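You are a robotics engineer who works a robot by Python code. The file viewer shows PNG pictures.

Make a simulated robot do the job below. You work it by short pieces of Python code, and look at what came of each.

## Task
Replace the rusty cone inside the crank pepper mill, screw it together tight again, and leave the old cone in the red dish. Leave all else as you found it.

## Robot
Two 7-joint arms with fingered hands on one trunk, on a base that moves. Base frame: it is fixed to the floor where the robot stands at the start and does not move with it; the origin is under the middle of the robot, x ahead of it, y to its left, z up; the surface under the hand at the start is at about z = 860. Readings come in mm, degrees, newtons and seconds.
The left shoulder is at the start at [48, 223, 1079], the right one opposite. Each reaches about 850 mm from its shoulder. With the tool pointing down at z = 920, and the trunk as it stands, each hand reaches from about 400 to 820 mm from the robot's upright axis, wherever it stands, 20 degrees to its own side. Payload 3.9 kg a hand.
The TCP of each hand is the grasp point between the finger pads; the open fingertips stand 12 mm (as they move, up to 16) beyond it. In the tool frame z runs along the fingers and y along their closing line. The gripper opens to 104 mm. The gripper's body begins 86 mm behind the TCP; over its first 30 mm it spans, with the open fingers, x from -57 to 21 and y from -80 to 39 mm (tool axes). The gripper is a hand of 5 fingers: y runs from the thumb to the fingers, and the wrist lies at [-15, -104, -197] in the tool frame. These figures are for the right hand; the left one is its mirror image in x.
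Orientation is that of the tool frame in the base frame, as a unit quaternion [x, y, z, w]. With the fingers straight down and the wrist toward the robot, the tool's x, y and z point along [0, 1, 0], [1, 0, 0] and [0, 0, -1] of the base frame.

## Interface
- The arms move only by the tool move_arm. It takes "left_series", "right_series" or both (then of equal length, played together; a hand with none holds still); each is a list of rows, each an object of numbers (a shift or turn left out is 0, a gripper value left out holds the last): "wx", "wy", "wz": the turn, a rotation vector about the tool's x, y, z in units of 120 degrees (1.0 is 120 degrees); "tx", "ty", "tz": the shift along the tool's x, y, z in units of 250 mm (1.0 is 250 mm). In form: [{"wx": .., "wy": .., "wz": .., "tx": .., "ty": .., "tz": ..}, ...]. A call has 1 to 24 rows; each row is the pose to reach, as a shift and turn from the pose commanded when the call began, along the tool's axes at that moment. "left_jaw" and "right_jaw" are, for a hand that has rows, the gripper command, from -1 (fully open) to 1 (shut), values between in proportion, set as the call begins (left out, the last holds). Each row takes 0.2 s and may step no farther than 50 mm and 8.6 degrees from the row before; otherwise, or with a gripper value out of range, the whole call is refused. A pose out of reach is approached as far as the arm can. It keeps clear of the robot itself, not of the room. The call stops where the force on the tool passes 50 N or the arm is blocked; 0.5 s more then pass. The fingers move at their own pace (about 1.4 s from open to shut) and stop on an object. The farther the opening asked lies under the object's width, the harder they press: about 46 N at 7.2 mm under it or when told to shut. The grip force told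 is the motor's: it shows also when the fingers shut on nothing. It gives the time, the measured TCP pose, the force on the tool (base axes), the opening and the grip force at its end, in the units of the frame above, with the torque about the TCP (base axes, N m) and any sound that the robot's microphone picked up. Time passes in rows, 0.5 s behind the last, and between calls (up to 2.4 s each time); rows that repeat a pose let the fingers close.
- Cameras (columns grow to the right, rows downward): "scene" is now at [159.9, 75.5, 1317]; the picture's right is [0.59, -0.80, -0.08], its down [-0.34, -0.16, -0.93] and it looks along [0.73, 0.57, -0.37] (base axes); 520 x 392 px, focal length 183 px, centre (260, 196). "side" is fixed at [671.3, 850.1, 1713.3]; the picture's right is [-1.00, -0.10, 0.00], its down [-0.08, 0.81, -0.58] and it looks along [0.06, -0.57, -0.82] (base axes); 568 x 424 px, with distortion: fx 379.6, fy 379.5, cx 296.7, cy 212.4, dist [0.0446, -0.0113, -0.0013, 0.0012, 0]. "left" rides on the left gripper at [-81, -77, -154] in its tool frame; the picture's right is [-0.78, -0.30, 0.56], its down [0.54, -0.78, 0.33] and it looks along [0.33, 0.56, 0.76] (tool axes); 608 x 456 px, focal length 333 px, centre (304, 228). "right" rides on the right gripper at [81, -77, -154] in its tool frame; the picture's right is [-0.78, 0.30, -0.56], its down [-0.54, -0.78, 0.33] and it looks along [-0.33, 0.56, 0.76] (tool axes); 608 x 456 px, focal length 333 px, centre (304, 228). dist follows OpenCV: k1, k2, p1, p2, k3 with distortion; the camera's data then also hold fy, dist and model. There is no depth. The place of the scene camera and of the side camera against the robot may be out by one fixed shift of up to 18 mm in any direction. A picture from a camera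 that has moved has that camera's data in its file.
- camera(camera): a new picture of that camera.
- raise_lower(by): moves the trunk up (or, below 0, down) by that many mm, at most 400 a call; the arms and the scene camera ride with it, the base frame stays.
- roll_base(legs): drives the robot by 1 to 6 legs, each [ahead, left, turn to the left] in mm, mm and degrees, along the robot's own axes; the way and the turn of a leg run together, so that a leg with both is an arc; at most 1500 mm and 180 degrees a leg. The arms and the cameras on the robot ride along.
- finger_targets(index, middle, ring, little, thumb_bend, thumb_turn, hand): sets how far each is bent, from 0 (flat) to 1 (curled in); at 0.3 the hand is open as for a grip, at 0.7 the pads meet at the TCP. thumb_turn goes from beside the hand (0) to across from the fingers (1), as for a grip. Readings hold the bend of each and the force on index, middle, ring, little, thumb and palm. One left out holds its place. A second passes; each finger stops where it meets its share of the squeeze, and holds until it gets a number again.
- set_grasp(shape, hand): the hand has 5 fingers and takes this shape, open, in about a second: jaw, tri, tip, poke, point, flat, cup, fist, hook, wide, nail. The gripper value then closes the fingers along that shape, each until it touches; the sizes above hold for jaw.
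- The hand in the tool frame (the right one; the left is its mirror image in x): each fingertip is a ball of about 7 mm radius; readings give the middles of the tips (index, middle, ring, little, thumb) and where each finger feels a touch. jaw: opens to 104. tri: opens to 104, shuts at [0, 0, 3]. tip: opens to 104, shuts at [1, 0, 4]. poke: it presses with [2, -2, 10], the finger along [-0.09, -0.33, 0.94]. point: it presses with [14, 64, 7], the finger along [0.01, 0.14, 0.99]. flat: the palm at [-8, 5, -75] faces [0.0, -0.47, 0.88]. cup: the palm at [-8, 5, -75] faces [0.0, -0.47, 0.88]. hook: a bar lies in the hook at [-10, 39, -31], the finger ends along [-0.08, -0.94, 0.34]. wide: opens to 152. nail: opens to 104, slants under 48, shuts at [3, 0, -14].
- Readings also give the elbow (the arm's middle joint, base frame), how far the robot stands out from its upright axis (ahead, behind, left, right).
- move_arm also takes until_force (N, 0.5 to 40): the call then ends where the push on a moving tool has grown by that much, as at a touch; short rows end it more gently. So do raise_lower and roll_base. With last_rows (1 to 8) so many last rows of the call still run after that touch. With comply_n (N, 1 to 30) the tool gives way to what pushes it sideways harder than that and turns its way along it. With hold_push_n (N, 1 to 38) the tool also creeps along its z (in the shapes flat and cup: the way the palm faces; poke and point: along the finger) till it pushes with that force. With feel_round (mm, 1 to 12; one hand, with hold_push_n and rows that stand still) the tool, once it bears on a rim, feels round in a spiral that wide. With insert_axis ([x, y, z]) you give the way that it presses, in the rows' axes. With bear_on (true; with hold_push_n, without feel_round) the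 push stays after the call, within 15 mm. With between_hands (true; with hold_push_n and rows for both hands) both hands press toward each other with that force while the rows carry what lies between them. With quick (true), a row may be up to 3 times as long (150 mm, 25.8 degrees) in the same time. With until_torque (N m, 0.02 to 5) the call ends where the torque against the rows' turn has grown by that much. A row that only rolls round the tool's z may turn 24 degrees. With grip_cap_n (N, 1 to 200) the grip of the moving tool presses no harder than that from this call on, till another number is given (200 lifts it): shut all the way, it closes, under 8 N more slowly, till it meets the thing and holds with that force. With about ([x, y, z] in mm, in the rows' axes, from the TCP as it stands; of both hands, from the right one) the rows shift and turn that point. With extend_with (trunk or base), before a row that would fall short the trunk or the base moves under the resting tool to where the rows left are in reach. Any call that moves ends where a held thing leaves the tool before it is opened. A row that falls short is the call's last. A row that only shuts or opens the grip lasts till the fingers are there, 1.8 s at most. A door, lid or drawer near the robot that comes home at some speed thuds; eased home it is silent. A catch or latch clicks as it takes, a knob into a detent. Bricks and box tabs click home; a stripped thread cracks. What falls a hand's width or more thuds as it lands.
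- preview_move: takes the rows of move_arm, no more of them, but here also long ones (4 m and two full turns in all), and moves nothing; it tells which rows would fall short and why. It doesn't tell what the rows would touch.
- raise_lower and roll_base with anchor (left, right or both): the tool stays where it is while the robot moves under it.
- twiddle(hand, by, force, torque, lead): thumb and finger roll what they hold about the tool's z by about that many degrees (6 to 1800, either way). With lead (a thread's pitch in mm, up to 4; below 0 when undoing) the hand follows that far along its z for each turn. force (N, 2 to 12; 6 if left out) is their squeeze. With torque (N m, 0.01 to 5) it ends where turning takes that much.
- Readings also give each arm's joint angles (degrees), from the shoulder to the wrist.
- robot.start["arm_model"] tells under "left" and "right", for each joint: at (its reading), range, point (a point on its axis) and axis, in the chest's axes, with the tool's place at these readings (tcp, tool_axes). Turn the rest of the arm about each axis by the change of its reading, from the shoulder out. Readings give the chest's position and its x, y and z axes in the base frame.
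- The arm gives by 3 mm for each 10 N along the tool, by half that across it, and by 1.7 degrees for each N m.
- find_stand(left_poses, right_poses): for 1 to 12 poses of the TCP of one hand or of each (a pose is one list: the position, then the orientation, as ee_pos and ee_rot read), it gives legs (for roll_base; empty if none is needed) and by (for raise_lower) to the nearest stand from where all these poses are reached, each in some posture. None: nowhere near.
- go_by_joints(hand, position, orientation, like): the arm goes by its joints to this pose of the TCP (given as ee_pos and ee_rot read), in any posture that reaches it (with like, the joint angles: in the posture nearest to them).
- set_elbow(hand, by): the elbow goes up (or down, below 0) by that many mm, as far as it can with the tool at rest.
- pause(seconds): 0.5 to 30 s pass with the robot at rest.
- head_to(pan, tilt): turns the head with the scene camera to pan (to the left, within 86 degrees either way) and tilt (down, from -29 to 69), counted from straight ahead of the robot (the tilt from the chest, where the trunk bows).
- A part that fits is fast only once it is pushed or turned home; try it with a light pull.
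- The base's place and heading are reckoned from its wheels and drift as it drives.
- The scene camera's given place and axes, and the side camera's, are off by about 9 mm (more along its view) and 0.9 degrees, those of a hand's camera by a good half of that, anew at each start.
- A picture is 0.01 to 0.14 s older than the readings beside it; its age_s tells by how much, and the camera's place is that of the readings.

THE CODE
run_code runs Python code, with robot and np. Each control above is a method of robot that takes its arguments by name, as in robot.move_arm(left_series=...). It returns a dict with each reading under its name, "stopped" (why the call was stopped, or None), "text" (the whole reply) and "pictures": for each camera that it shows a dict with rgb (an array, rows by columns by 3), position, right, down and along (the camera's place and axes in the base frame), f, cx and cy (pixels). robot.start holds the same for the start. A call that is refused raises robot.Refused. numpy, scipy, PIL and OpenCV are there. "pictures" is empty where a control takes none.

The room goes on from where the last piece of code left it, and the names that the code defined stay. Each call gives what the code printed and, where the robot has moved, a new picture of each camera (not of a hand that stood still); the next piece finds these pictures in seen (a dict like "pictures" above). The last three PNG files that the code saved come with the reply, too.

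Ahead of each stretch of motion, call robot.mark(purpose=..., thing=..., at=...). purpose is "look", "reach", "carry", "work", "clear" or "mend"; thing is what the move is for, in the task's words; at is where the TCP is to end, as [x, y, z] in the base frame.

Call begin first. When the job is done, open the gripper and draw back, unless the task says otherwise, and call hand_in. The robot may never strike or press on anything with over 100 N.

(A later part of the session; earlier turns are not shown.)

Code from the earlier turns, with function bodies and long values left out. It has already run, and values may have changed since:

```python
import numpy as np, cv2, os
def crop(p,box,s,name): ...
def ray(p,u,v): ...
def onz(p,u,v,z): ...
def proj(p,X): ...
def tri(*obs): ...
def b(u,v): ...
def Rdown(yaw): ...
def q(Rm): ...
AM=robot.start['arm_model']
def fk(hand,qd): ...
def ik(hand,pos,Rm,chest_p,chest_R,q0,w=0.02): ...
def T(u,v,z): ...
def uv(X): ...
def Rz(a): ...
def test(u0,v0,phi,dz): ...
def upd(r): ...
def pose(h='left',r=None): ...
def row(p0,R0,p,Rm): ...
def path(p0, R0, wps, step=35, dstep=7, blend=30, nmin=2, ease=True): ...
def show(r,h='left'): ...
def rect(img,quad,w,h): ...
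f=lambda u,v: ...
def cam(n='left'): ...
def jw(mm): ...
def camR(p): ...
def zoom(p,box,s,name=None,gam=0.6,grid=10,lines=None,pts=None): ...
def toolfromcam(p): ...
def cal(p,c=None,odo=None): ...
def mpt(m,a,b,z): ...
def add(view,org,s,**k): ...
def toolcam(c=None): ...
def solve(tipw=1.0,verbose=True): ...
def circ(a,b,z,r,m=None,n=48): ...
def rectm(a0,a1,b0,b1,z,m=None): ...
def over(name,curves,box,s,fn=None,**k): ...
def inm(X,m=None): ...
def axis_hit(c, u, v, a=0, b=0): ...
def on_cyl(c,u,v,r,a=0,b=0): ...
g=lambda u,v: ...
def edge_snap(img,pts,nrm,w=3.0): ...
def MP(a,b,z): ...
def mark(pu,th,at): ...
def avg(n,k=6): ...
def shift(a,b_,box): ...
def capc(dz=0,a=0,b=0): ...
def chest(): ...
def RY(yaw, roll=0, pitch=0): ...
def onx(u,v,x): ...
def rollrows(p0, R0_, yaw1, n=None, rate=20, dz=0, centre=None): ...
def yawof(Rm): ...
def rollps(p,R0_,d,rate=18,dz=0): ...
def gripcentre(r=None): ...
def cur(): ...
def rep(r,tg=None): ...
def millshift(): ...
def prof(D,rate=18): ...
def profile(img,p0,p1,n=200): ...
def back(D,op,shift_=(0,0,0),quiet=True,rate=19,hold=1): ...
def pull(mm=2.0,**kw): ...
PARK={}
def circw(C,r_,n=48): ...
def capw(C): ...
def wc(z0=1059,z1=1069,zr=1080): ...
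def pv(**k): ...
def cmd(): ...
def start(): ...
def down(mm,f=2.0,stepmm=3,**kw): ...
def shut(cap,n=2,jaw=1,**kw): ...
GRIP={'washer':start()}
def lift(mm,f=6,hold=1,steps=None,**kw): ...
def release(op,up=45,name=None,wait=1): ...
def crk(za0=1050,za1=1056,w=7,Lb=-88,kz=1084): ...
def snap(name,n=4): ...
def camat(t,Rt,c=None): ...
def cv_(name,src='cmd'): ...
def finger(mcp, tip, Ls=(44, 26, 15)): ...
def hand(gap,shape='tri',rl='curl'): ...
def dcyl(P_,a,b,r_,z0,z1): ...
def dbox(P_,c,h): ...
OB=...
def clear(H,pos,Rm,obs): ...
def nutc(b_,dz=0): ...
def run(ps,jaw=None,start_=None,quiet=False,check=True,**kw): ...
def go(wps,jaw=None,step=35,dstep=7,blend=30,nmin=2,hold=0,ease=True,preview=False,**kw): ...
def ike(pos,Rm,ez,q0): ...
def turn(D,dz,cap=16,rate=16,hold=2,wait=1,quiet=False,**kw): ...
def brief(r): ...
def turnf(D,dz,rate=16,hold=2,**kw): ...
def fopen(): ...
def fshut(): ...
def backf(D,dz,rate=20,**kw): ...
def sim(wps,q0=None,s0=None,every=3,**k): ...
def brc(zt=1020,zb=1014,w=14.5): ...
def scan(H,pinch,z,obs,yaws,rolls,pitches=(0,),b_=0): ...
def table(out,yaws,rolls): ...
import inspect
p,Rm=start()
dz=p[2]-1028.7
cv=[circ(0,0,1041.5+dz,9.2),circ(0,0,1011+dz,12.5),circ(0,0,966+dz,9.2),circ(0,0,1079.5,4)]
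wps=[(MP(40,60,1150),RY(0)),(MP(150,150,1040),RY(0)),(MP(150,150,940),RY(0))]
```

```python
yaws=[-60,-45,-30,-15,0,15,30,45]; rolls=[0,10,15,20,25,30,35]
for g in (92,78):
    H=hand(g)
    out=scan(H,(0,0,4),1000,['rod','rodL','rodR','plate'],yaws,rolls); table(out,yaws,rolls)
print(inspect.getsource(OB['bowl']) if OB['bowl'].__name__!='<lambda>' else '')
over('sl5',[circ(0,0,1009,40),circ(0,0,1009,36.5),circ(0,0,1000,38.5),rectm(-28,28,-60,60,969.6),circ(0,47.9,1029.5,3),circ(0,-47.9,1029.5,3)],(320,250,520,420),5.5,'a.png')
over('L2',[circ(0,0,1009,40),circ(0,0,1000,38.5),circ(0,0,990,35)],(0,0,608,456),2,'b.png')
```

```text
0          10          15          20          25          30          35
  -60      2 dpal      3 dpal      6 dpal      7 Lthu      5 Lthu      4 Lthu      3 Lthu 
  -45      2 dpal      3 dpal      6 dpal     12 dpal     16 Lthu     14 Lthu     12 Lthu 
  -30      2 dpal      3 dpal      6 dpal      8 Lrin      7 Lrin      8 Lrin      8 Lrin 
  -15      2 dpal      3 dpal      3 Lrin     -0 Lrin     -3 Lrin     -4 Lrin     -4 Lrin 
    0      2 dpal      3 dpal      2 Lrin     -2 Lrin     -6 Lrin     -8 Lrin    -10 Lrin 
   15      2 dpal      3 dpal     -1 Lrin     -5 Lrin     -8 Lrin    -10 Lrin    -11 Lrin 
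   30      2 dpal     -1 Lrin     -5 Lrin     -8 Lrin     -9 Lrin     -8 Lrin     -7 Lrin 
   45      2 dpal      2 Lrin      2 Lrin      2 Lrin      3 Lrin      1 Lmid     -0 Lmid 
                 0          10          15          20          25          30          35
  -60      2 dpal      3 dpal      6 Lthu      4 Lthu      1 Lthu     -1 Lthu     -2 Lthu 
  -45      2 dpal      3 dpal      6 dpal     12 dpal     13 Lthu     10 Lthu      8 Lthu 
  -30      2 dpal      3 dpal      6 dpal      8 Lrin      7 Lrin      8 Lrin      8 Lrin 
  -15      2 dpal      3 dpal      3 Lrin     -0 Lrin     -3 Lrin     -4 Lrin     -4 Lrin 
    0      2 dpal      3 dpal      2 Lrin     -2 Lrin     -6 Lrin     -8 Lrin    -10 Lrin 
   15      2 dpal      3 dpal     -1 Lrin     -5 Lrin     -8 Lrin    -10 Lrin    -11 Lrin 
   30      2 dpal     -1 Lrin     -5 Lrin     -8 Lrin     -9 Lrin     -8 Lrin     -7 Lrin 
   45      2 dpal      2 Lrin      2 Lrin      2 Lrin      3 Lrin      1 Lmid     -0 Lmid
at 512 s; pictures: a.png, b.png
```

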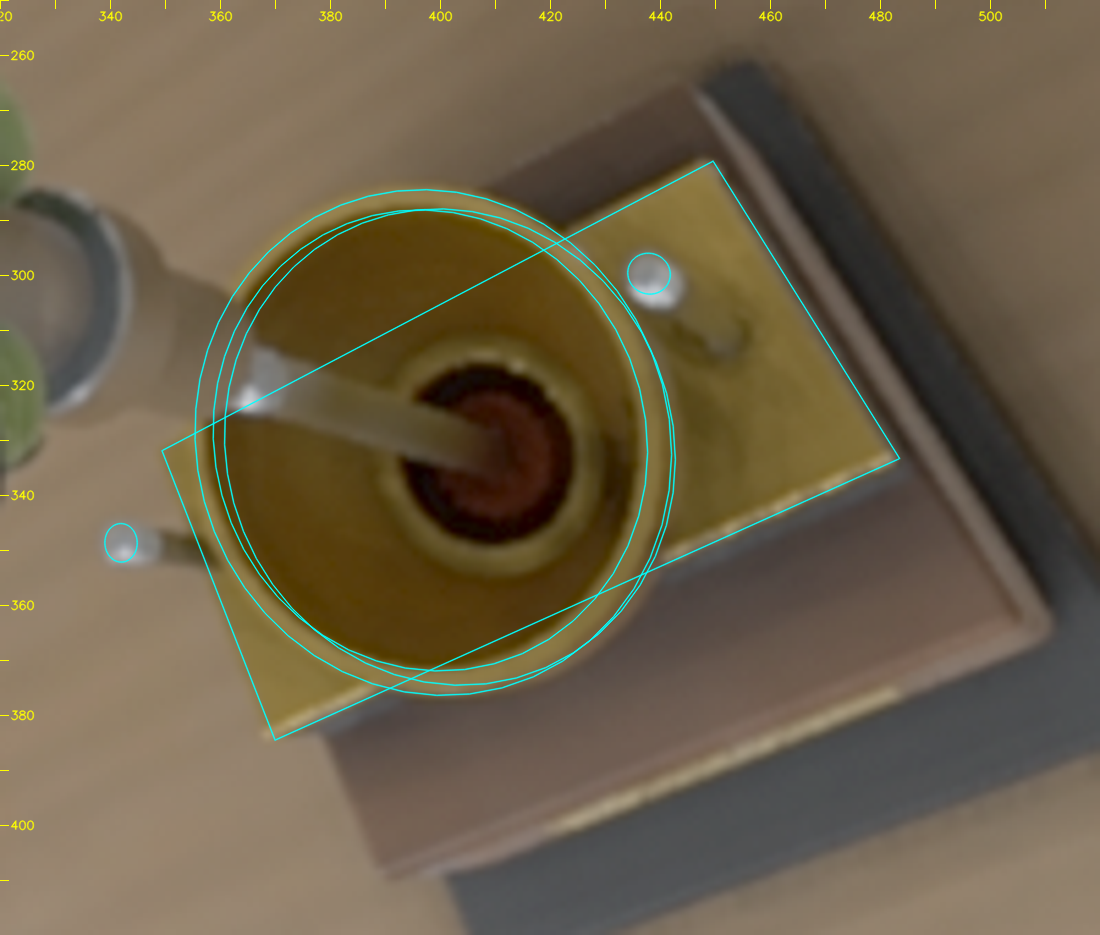

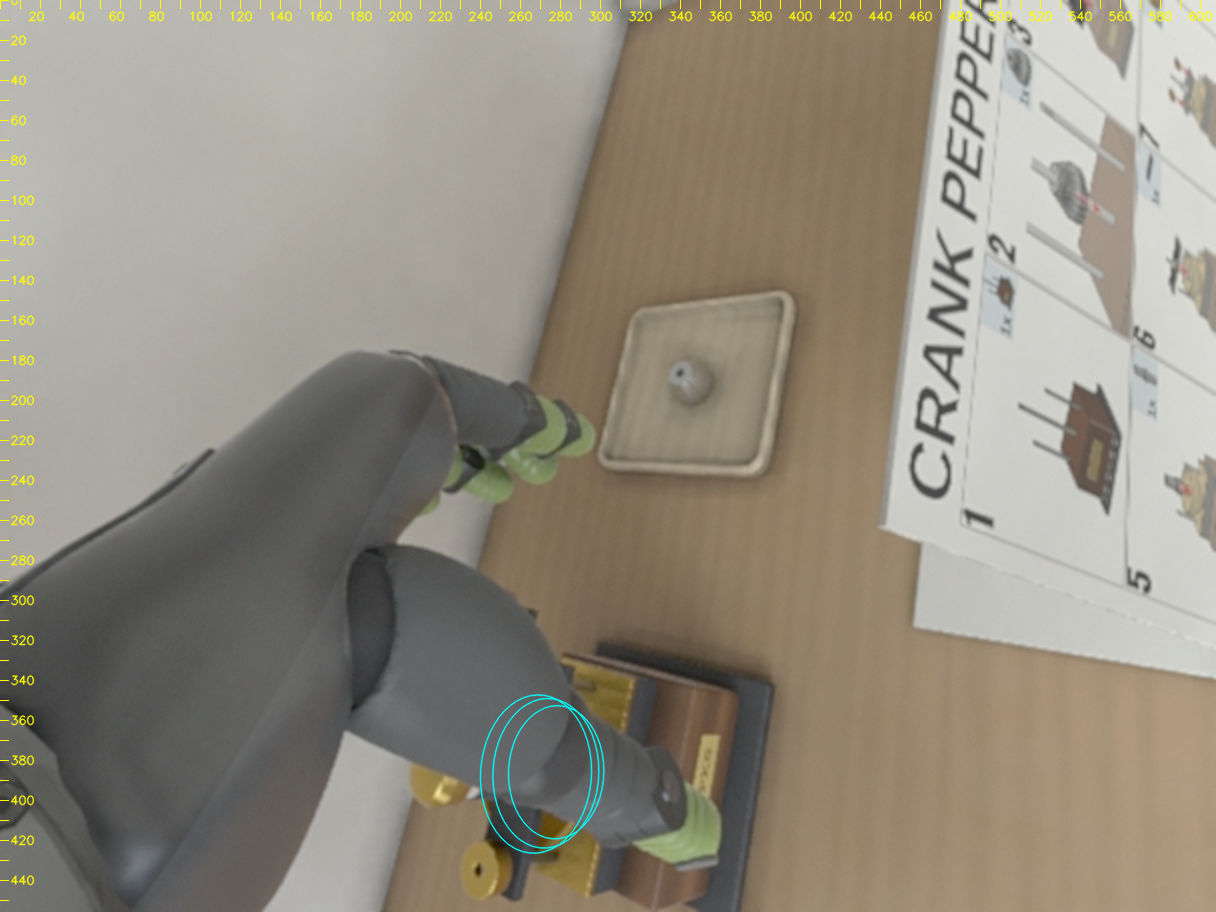

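```python
OB['sleevePark']=lambda P: np.hypot(np.maximum(np.hypot(P[:,0]-151,P[:,1]-149)-12.5,0),np.maximum(P[:,2]-937,0))
def pathclear(wps,H,obs,s0=None,**k):
    ps=path(*(s0 or start()),wps,step=8,dstep=3,**k); res=[(clear(H,p_,R_,obs)[0],inm(p_).round(0)) for p_,R_ in ps]
    i=int(np.argmin([x[0][0] for x in res])); print('min clear',res[i]); return res
Rh=RY(-42,24); Ph=MP(0,0,1000)-Rh@np.array([0,0,4.])
wps=[(MP(130,130,1090),RY(-10,6)),(Ph+[0,0,125],Rh),(Ph+[0,0,30],Rh)]
pathclear(wps+[(Ph,Rh)],hand(94),['rod','rodL','rodR','bowl','plate','sleevePark'],blend=35)
pathclear(wps+[(Ph,Rh)],hand(94),['rod','rodL','rodR'],blend=35)
pathclear(wps[:2],hand(60),['rod','rodL','rodR'],blend=35)
qq=sim(wps+[(Ph,Rh)],blend=35); go(wps,preview=True,blend=35)
Rp=RY(10,24)
print('park'); sim([(Ph+[0,0,130],Rh),(MP(-110,180,1110),RY(0,24)),(MP(-110,180,895),RY(0,24))],q0=qq,s0=(Ph,Rh))
```

```text
min clear ((6.0, 'bowl', 'middle'), array([   1.,    1., 1004.]))
min clear ((16.1, 'rodL', 'ring'), array([   1.,    1., 1004.]))
min clear ((46.9, 'rod', 'middle'), array([   1.,    1., 1129.]))
   [147. 147. 993.] [ 13.  81.  -8.  59.  65. -55.  27.] 0.0 [ 542.  407. 1196.]
   [ 126.  126. 1083.] [ 15.  98. -21.  64.  94. -51.  19.] 0.0 [ 530.  426. 1284.]
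   [  61.   61. 1111.] [ 28. 102. -33.  74. 115. -52.   4.] 0.0 [ 515.  440. 1302.]
   [   2.    2. 1106.] [ 34. 101. -39.  80. 128. -53.  -8.] 0.0 [ 515.  443. 1291.]
   [   1.    1. 1014.] [ 32.  97. -50.  80. 135. -41. -17.] 0.0 [ 524.  435. 1271.]
   [   1.    1. 1004.] [ 32.  96. -51.  79. 136. -40. -19.] 0.0 [ 526.  434. 1268.]
13 every row is in reach
park
   [   1.    1. 1019.] [ 32.  97. -50.  80. 134. -42. -17.] 0.0 [ 523.  436. 1273.]
   [   1.    2. 1114.] [ 33. 101. -37.  80. 128. -53.  -7.] 0.0 [ 514.  443. 1295.]
   [ -44.   74. 1124.] [ 42. 123. -59. 100. 136. -35.   3.] 0.0 [ 429.  487. 1374.]
   [ -97.  159. 1113.] [ 42. 142. -75. 117. 137. -18.  13.] 0.0 [ 341.  492. 1431.]
   [-110.  180. 1030.] [ 39. 137. -88. 120. 134.  -1.  12.] 0.0 [ 370.  492. 1418.]
   [-110.  180.  930.] [  42.  122. -101.  114.  131.   13.   10.] 0.0 [ 428.  496. 1359.]
   [-110.  180.  895.] [  45.  117. -107.  111.  129.   16.   11.] 0.0 [ 445.  494. 1333.]
at 512 s; pictures: scene, side
```

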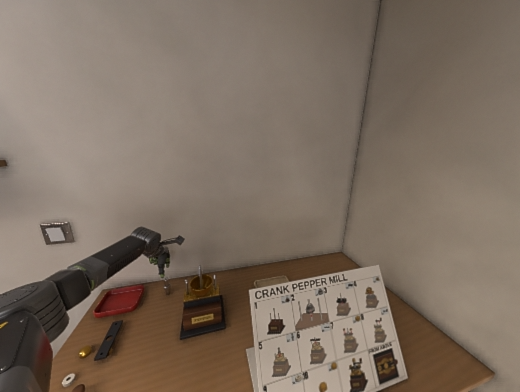

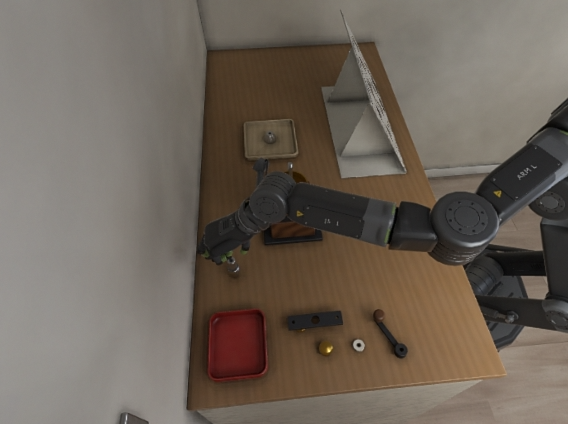

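```python
print(np.array(AM['left']['range']))
def simq(wps,q0,s0,**k):
    cp,cR=chest(); qq=np.array(q0,float); Q=[]
    for p_,R_ in path(*s0,wps,**k):
        qq,e,pts=ik('left',p_,R_,cp,cR,qq); Q.append(np.r_[qq,e,pts[3][2]])
    return np.array(Q)
for (a,b) in [(-110,180),(-60,170),(20,170),(50,170)]:
    for yaw in (-42,-20,0,20,40):
        Q=simq([(Ph+[0,0,130],Rh),(MP(a,b,1100),RY(yaw,24)),(MP(a,b,895),RY(yaw,24))],qq,(Ph,Rh))
        print(a,b,yaw,Q[-1].round(0),'j2max',Q[:,1].max().round(0),'j5max',Q[:,4].max().round(0),'j6max',Q[:,5].max().round(0))
```

```text
[[ -66.  170.]
 [ -23.  147.]
 [-147.  147.]
 [   2.  144.]
 [-164.  164.]
 [-115.  115.]
 [-172.  172.]]
-110 180 -42 [  82.  117. -121.   88.  156.  -37.  -57.    0. 1252.] j2max 129.0 j5max 156.0 j6max -37.0
-110 180 -20 [  81.  123. -121.  100.  141.  -16.  -29.    0. 1258.] j2max 137.0 j5max 143.0 j6max -16.0
-110 180 0 [  45.  117. -107.  111.  129.   16.   11.    0. 1332.] j2max 144.0 j5max 138.0 j6max 16.0
-110 180 20 [  15.  115.  -87.  119.  157.   37.   10.    0. 1358.] j2max 147.0 j5max 164.0 j6max 37.0
-110 180 40 [ -66.  143.  -47.  124.  164.   56.   76.    4. 1331.] j2max 147.0 j5max 164.0 j6max 56.0
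-60 170 -42 [  79.  108. -119.   76.  164.  -41.  -60.    0. 1249.] j2max 121.0 j5max 164.0 j6max -41.0
-60 170 -20 [  81.  115. -119.   91.  149.  -18.  -33.    0. 1254.] j2max 129.0 j5max 149.0 j6max -18.0
-60 170 0 [  43.  112. -100.  102.  129.   10.   14.    0. 1319.] j2max 137.0 j5max 137.0 j6max 10.0
-60 170 20 [ -15.  116.  -63.  111.  154.   34.   27.    0. 1365.] j2max 147.0 j5max 154.0 j6max 34.0
-60 170 40 [ -66.  145.  -46.  115.  164.   47.   79.    2. 1334.] j2max 147.0 j5max 164.0 j6max 47.0
20 170 -42 [ 111.   96. -147.   53.  164.  -52.  -59.    7. 1218.] j2max 108.0 j5max 164.0 j6max -42.0
20 170 -20 [  81.  102. -120.   70.  164.  -27.  -42.    0. 1241.] j2max 117.0 j5max 164.0 j6max -27.0
20 170 0 [  59.  105. -105.   84.  139.   -4.    1.    0. 1272.] j2max 125.0 j5max 139.0 j6max -4.0
20 170 20 [ -27.  114.  -49.   94.  149.   22.   37.    0. 1345.] j2max 138.0 j5max 149.0 j6max 22.0
20 170 40 [ -61.  137.  -42.   99.  164.   30.   72.    0. 1340.] j2max 147.0 j5max 164.0 j6max 30.0
50 170 -42 [  15.   81.  -45.   32.  160.  -63.  -60.    0. 1181.] j2max 104.0 j5max 164.0 j6max -41.0
50 170 -20 [  95.   98. -133.   60.  164.  -32.  -42.    0. 1227.] j2max 112.0 j5max 164.0 j6max -32.0
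50 170 0 [  60.  101. -104.   76.  150.   -9.   -9.    0. 1260.] j2max 120.0 j5max 150.0 j6max -9.0
50 170 20 [ -32.  113.  -44.   86.  145.   17.   42.    0. 1333.] j2max 134.0 j5max 145.0 j6max 17.0
50 170 40 [ -61.  134.  -40.   92.  164.   24.   70.    0. 1335.] j2max 147.0 j5max 164.0 j6max 24.0
at 512 s; pictures: none, as the robot has not moved
```

```python
for (a,b) in [(-135,0),(-135,50),(-130,100),(-130,140)]:
    for yaw in (-42,-30):
        Q=simq([(Ph+[0,0,130],Rh),(MP(a,b,1100),RY(yaw,24)),(MP(a,b,895),RY(yaw,24))],qq,(Ph,Rh))
        print(a,b,yaw,Q[-1].round(0),'j2max',Q[:,1].max().round(0),'j5max',Q[:,4].max().round(0),'j6max',Q[:,5].max().round(0))
s_=avg('side',3)
cs=cal(s_,None) if False else s_
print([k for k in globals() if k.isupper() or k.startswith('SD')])
zoom(s_,(180,100,520,420),3,'a.png',lines=[proj(s_,rectm(-74,74,-74,74,861)),proj(s_,rectm(-163,-107,-10,110,861)),proj(s_,rectm(17,73,125,245,861))])
```

```text
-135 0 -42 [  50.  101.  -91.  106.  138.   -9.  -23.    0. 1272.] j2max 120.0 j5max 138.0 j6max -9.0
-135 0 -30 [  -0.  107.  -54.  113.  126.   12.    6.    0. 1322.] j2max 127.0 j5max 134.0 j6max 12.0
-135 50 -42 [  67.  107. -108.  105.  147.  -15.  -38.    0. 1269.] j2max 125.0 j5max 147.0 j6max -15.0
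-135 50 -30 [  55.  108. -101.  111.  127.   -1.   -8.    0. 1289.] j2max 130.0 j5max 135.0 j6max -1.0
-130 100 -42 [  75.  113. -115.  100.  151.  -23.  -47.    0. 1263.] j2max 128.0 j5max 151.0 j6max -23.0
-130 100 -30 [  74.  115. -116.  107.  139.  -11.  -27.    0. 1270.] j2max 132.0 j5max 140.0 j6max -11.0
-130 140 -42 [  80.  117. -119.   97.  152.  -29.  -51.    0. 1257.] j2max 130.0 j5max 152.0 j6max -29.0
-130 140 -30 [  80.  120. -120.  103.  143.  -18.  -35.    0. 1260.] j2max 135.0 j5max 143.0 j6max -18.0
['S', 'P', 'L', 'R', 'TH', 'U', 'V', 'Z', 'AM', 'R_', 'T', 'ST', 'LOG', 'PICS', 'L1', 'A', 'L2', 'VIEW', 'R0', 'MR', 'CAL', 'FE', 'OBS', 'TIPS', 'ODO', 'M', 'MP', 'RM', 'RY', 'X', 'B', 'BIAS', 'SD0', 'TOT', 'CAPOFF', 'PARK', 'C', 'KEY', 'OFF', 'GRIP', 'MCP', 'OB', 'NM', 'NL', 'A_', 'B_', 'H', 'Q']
at 512 s; pictures: a.png
```

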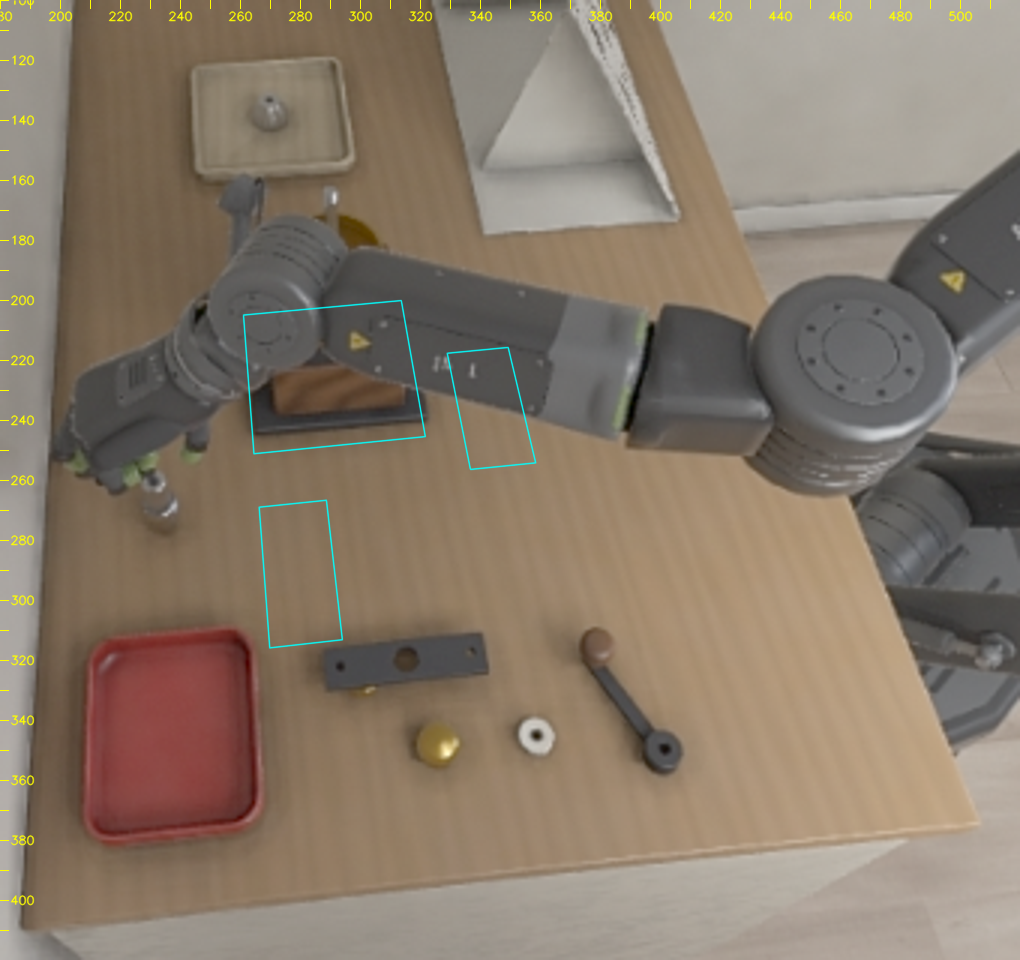

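```python
mark('reach','hopper of the pepper mill',Ph)
r=go([(MP(130,130,1090),RY(-10,6)),(Ph+[0,0,125],Rh),(Ph+[0,0,28],Rh)],jaw=jw(94),blend=35,hold=1)
snap('hop1')
cv=[circ(0,0,1009,40),circ(0,0,1079.5,4),circ(0,47.9,1029.5,3),circ(0,-47.9,1029.5,3),rectm(-28,28,-60,60,969.6)]
over('hop1',cv,(150,130,510,456),3,'a.png')
```

```text
t 515.6 stop None | mill [   0.43   -0.75 1032.04] yaw -41.9 err [-0.66 -1.96  0.39] rot [0.07 0.2  0.12] F [-0.27  0.16  0.8 ]  Tq [0.01 0.03 0.01] gap 94.5 gf 0.1 ff [0.0, 0.0, 0.0, 0.0, 0.0, 0.1] tips [[-8.8, 54.1, 3.5], [8.7, 54.7, 4.4], [0.3, -55.7, 2.8]] 
   joints [33.9, 98.2, -49.4, 80.9, 132.5, -42.7, -14.1] elbow [ 522.  439. 1282.]
at 516 s; pictures: scene, left, side, a.png
```

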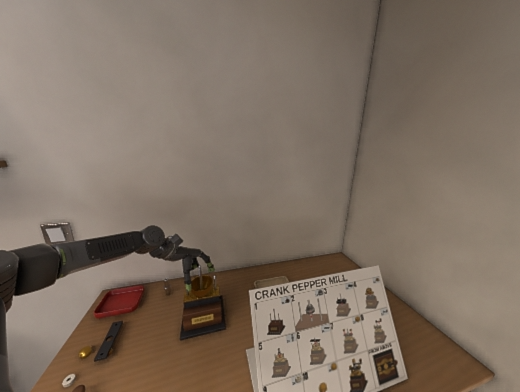

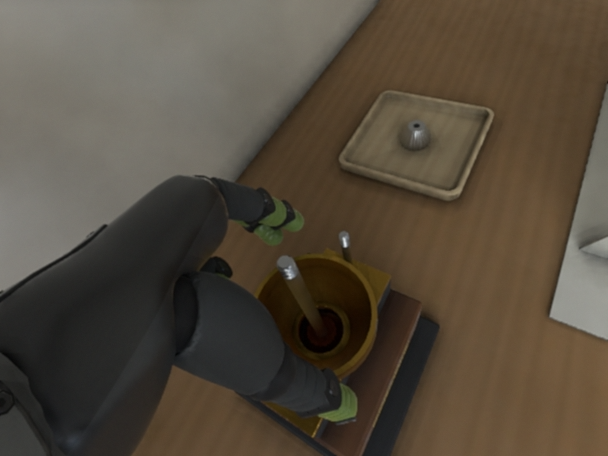

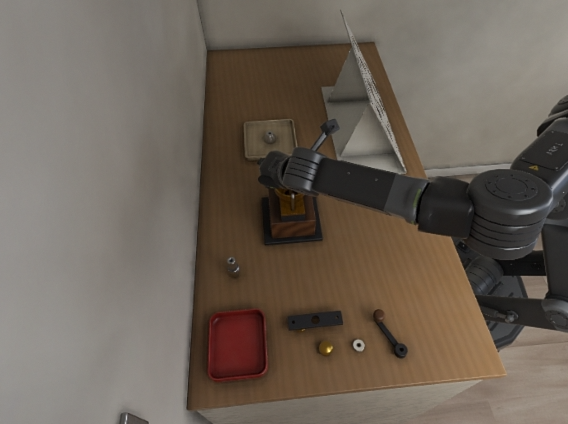

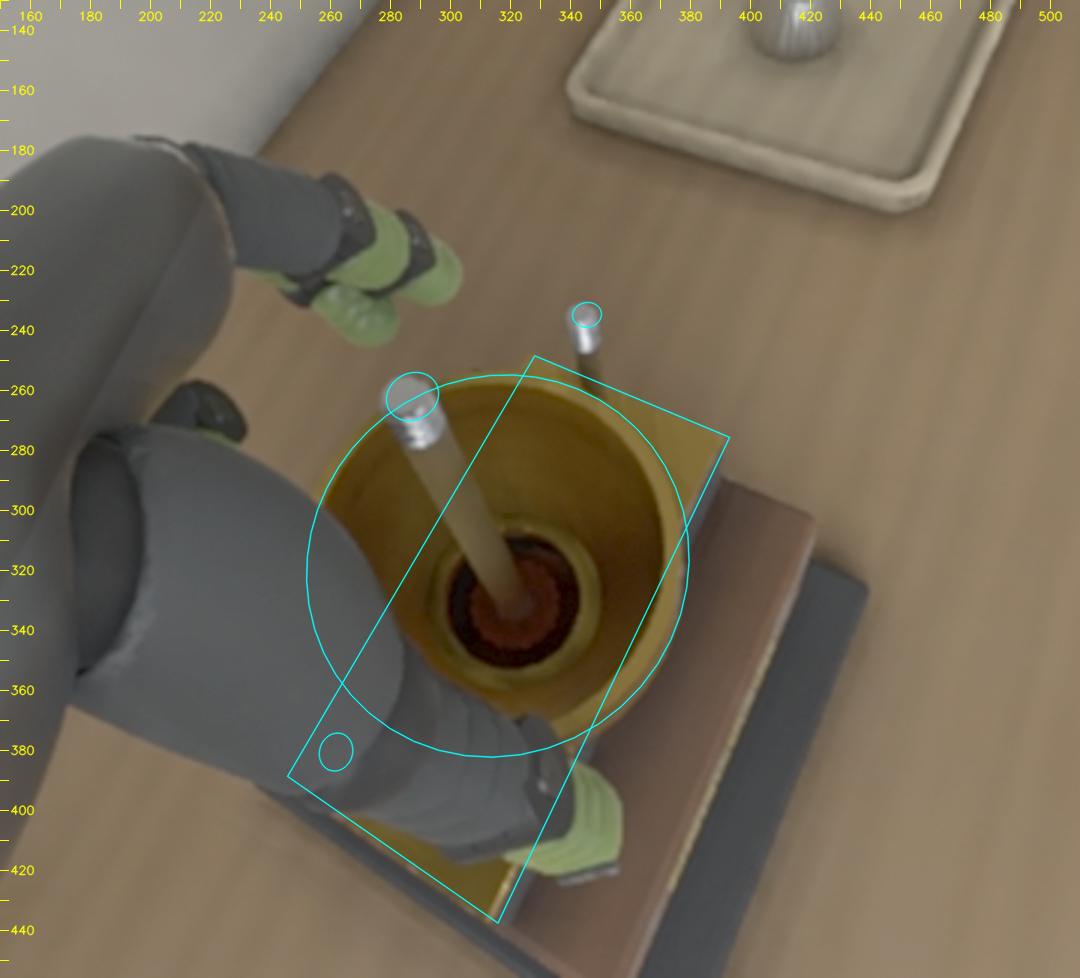

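```python
p,Rm=start()
r=run([(p+(Ph-p)*f_,Rh) for f_ in (.18,.36,.54,.72,.88,1,1)],until_force=3)
if not r['stopped']:
    snap('hop2'); r=shut(22,n=3); snap('hop3'); GRIP['hopper']=start()
    over('hop3',cv,(150,130,510,456),3,'a.png'); millshift()
```

```text
t 517.2 stop None | mill [   0.58    1.04 1004.  ] yaw -41.8 err [-0.51 -0.17  0.35] rot [0.02 0.14 0.2 ] F [ 0.38 -1.1  -0.4 ]  Tq [-0.04 -0.02  0.01] gap 94.5 gf 0.1 ff [0.0, 0.0, 0.0, 0.0, 0.0, 0.0] tips [[-8.8, 54.1, 3.5], [8.7, 54.7, 4.4], [0.3, -55.7, 2.8]] 
   joints [33.3, 96.7, -52.5, 80.0, 134.8, -39.7, -17.6] elbow [ 524.  436. 1272.]
t 519.2 stop None | mill [   0.46    1.06 1004.09] yaw -41.9 F [-0.22 -0.06  0.6 ] Fm [ 0.02 -0.28  0.04] Tq [ 0.04  0.03 -0.04] gap 71.8 gf 21.8 ff [10.4, 10.9, 0.0, 0.1, 21.2, 0.0] tips [[-8.5, 43.4, 4.0], [9.7, 43.5, 4.2], [-0.2, -43.0, 2.3]] [[-8.3, 38.3, 3.8], [7.1, 39.8, 4.1], None, None, [-0.2, -37.3, 2.9]]
mill shift px [-0.09 -0.07  1.  ] [-0.05  0.02  1.  ]
at 519 s; pictures: scene, left, side, a.png
```

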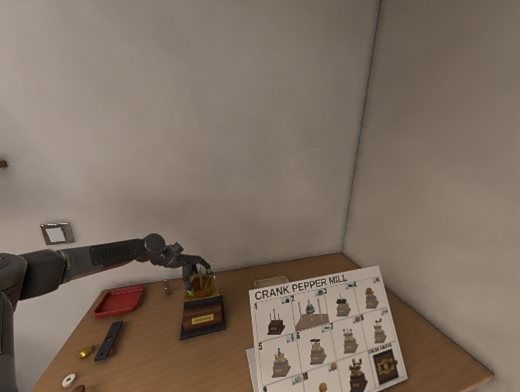

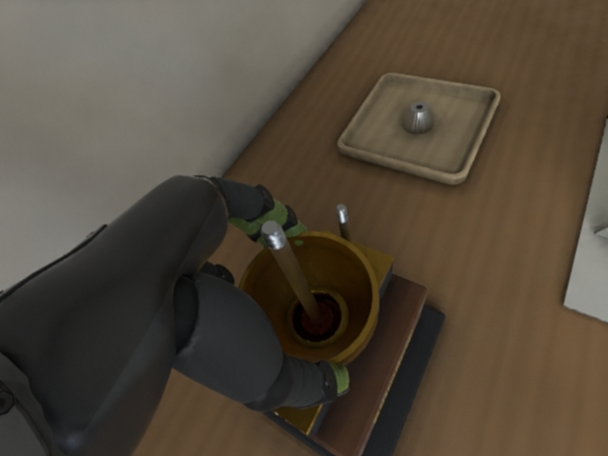

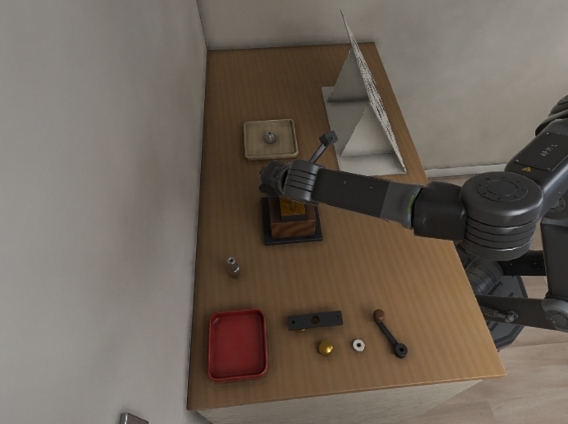

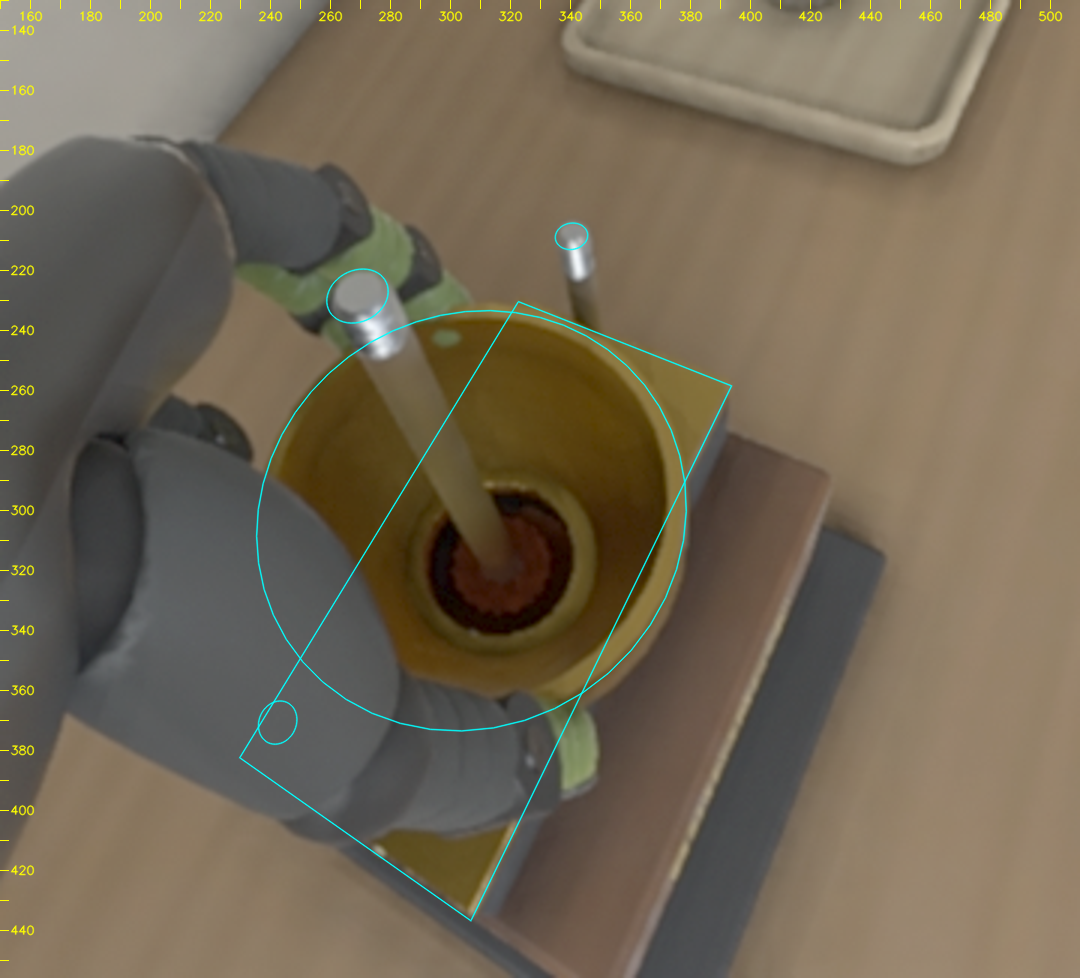

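```python
mark('carry','hopper of the pepper mill',MP(-125,150,898))
r=lift(70,f=11,hold=2)
snap('hop4'); dz=start()[0][2]-GRIP['hopper'][0][2]; print(dz)
cv=[circ(0,0,1009+dz,40),circ(0,0,1079.5,4),circ(0,47.9,1029.5,3),circ(0,-47.9,1029.5,3),rectm(-28,28,-60,60,969.6+dz)]
over('hop4',cv,(150,130,510,456),3,'a.png'); millshift()
```

```text
t 523.1 stop None | mill [   0.36    0.46 1073.61] yaw -41.8 err [-0.53 -0.67 -0.09] rot [0.12 0.16 0.22] F [ 0.1  -0.02 -3.7 ] Fm [ 0.07  0.37 -2.65] Tq [ 0.02 -0.02  0.  ] gap 71.7 gf 21.9 ff [9.8, 10.6, 0.0, 0.1, 20.5, 0.1] tips [[-8.5, 43.4, 4.0], [9.7, 43.5, 4.2], [-0.2, -43.0, 2.3]] [[-8.8, 38.7, 4.1], [9.5, 40.4, 4.2], None, None, [-1.5, -37.8, 2.8]]
   joints [34.9, 100.2, -44.6, 81.4, 129.5, -47.8, -9.5] elbow [ 515.  442. 1289.]
70.0
mill shift px [-0.09 -0.05  1.  ] [-0.05 -0.01  1.  ]
at 523 s; pictures: scene, left, side, a.png
```

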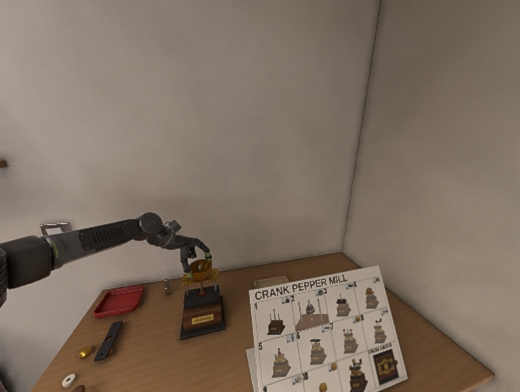

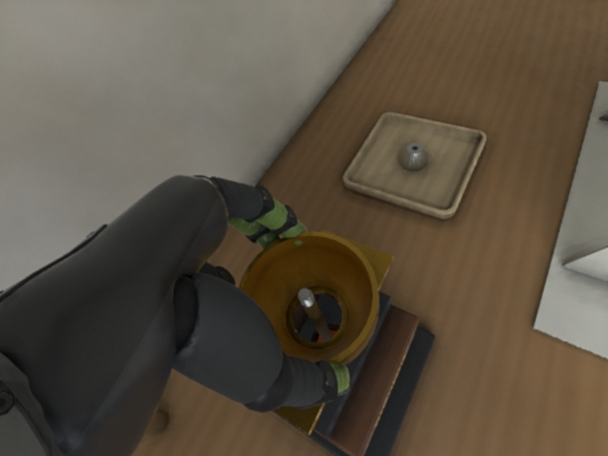

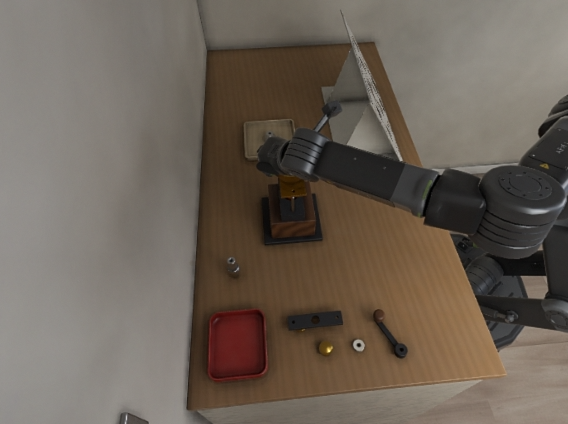

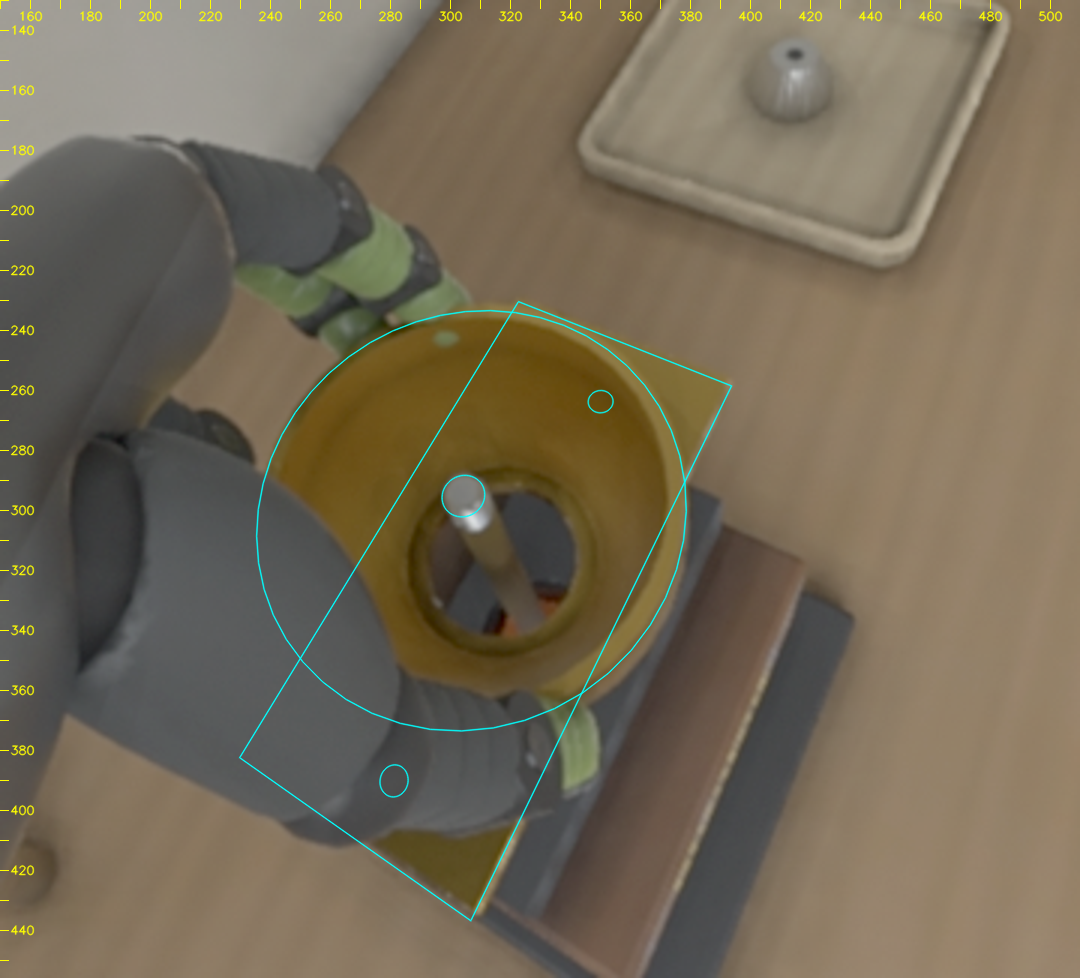

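```python
p,Rm=start()
wps=[(np.r_[p[:2],1150],Rh),(MP(-70,80,1135),Rh),(MP(-125,150,1030),Rh),(MP(-125,150,910),Rh)]
pathclear(wps,hand(72),['rodL','rodR','box','table'],blend=[14,40,40])
sim(wps,blend=[14,40,40],step=28)
r=go(wps,blend=[14,40,40],step=28,hold=2)
r=down(20,f=2,stepmm=2)
snap('hop_down')
```

```text
min clear ((35.0, 'table', 'middle'), array([-125.,  150.,  910.]))
   [   1.    1. 1085.] [ 35. 100. -43.  80. 129. -50.  -9.] 0.0 [ 516.  443. 1289.]
   [ -10.   13. 1148.] [ 37. 104. -38.  82. 128. -57.  -5.] 0.0 [ 503.  453. 1309.]
   [ -61.   71. 1133.] [ 50. 118. -60.  94. 140. -50. -15.] 0.0 [ 444.  493. 1342.]
   [ -98.  115. 1082.] [ 58. 124. -77. 100. 144. -45. -25.] 0.0 [ 406.  517. 1337.]
   [-123.  148. 1016.] [ 66. 126. -93. 102. 146. -40. -36.] 0.0 [ 390.  531. 1316.]
   [-125.  150.  937.] [  75.  120. -110.   98.  149.  -34.  -46.] 0.0 [ 411.  528. 1279.]
   [-125.  150.  910.] [  79.  118. -116.   96.  151.  -32.  -50.] 0.0 [ 419.  525. 1263.]
t 527.8 stop None | mill [-124.15  149.34  911.56] yaw -41.9 err [ 0.85 -0.66  1.56] rot [ 0.07 -0.01  0.12] F [-0.14 -0.17 -2.8 ] Fm [ 0.1  -0.1  -3.05] Tq [0.02 0.04 0.  ] gap 71.6 gf 21.7 ff [9.6, 10.8, 0.0, 0.0, 20.6, 0.1] tips [[-8.5, 43.4, 4.0], [10.0, 43.4, 5.0], [0.9, -43.3, 3.6]] [[-7.4, 39.1, 3.0], [9.4, 40.3, 4.2], None, None, [1.7, -37.6, 3.3]]
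   joints [80.6, 119.5, -115.0, 97.0, 145.4, -33.2, -45.1] elbow [ 412.  529. 1256.]
t 530.0 stop stopped in row 8 (left hand): the force on the tool changed by as much as was asked; the commanded pose now lies on the row's line, as far along as the tool got | mill [-124.75  150.25  898.27] yaw -41.8 err [0.28 0.19 8.32] rot [0.08 0.03 0.14] F [ 0.55  0.19 -2.2 ]  Tq [0.03 0.03 0.  ] gap 71.6 gf 22.0 ff [9.9, 10.7, 0.1, 0.0, 20.7, 0.1] tips [[-8.5, 43.4, 4.0], [10.0, 43.4, 5.0], [0.4, -41.9, 3.2]] [[-8.4, 38.9, 3.6], [9.0, 40.0, 4.4], None, None, [-0.2, -39.2, 3.4]]
   > stopped in row 8 (left hand): the force on the tool changed by as much as was asked; the commanded pose now lies on the row's line, as far along as the tool got
   joints [83.0, 118.7, -118.5, 95.7, 146.2, -32.5, -47.0] elbow [ 414.  526. 1247.]
at 530 s; pictures: scene, left, side
```

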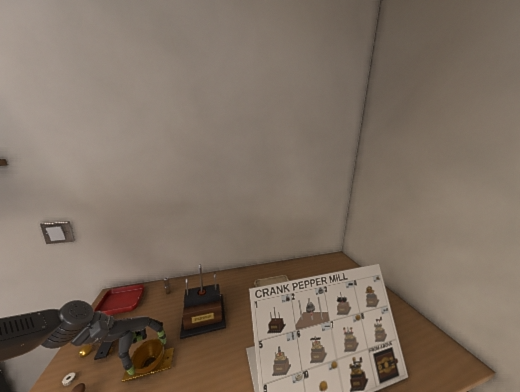

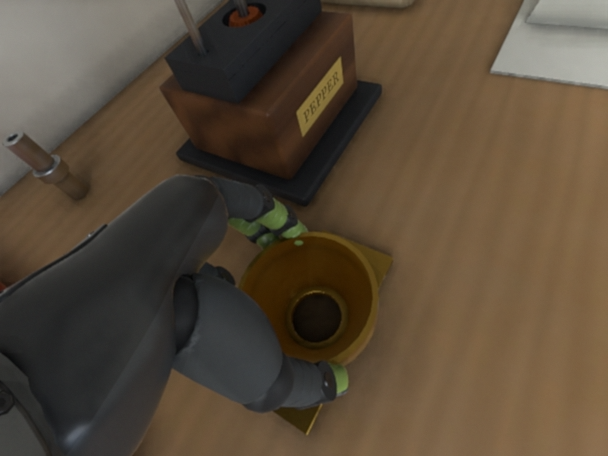

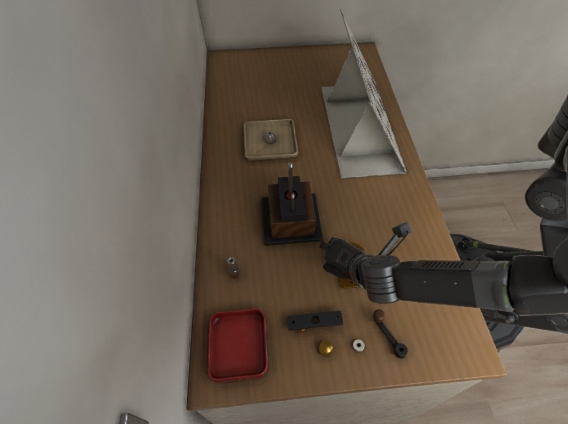

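```python
PARK['hopper']=start(); print(inm(PARK['hopper'][0]))
mark('clear','hopper of the pepper mill',PARK['hopper'][0]+[0,0,60])
r=release(96,up=60,name='hop_parked',wait=2)
over('hop_parked',[circ(-125,150,903,40),rectm(-153,-97,90,210,863.6),rectm(-28,28,-60,60,966.5),rectm(-28,28,-60,60,944.5)],(100,0,500,456),2.4,'a.png')
Rr=RY(90,28); Pr=MP(0,0,956)
wps=[(MP(-90,110,1080),RY(-15,10)),(MP(-20,30,1135),RY(45,5)),(Pr+[0,0,150],Rr),(Pr,Rr)]
qq=sim(wps,every=2)
```

```text
[-124.98  150.05  897.75]
t 532.5 stop None | mill [-124.15  153.46  957.11] yaw -41.9 err [ 0.82  3.41 -0.64] rot [0.06 0.1  0.06] F [0.32 0.54 0.4 ]  Tq [-0.01 -0.03  0.06] gap 95.3 gf 0.1 ff [0.0, 0.0, 0.0, 0.0, 0.0, 0.1] tips [[-9.1, 54.9, 3.2], [9.2, 55.1, 3.5], [-0.1, -55.9, 2.7]] 
   joints [77.5, 123.3, -105.8, 99.8, 140.3, -38.2, -37.5] elbow [ 393.  534. 1270.]
   [-121.  146.  970.] [  74.  123. -102.  102.  138.  -35.  -32.] 0.0 [ 394.  534. 1284.]
   [-107.  130. 1020.] [ 50. 127. -83. 112. 130. -21.  -7.] 0.0 [ 397.  511. 1362.]
   [ -90.  110. 1072.] [ 16. 140. -62. 119. 134.  -6.  13.] 0.0 [ 409.  418. 1472.]
   [ -76.   94. 1091.] [ 14. 141. -53. 120.  82. -17.  79.] 0.1 [ 412.  405. 1480.]
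   [ -61.   76. 1103.] [  7. 141. -42. 119.  81. -29.  97.] 0.0 [ 427.  378. 1488.]
   [ -45.   58. 1115.] [ -2. 143. -33. 114.  89. -39. 107.] 0.0 [ 443.  338. 1496.]
   [ -30.   41. 1126.] [-11. 146. -24. 107.  99. -49. 113.] 0.0 [ 459.  295. 1498.]
   [ -19.   28. 1128.] [-18. 147. -19. 101. 103. -57. 123.] 0.0 [ 473.  265. 1492.]
   [ -13.   19. 1124.] [-22. 147. -15. 100. 102. -62. 139.] 0.0 [ 484.  250. 1485.]
   [  -7.   11. 1116.] [-27. 147. -11.  98. 102. -66. 154.] 0.0 [ 496.  232. 1474.]
   [  -3.    5. 1106.] [-33. 147.  -8.  95. 103. -71. 168.] 0.0 [ 508.  215. 1460.]
   [   0.    0. 1058.] [-41. 147.  -6.  90. 106. -68. 172.] 11.1 [ 527.  189. 1433.]
   [  0.   0. 991.] [-52. 147.  -6.  85. 108. -62. 172.] 25.9 [ 546.  164. 1393.]
   [  0.   0. 956.] [-58. 147.  -5.  82. 109. -60. 172.] 31.9 [ 555.  151. 1367.]
at 533 s; pictures: scene, left, side, a.png
```

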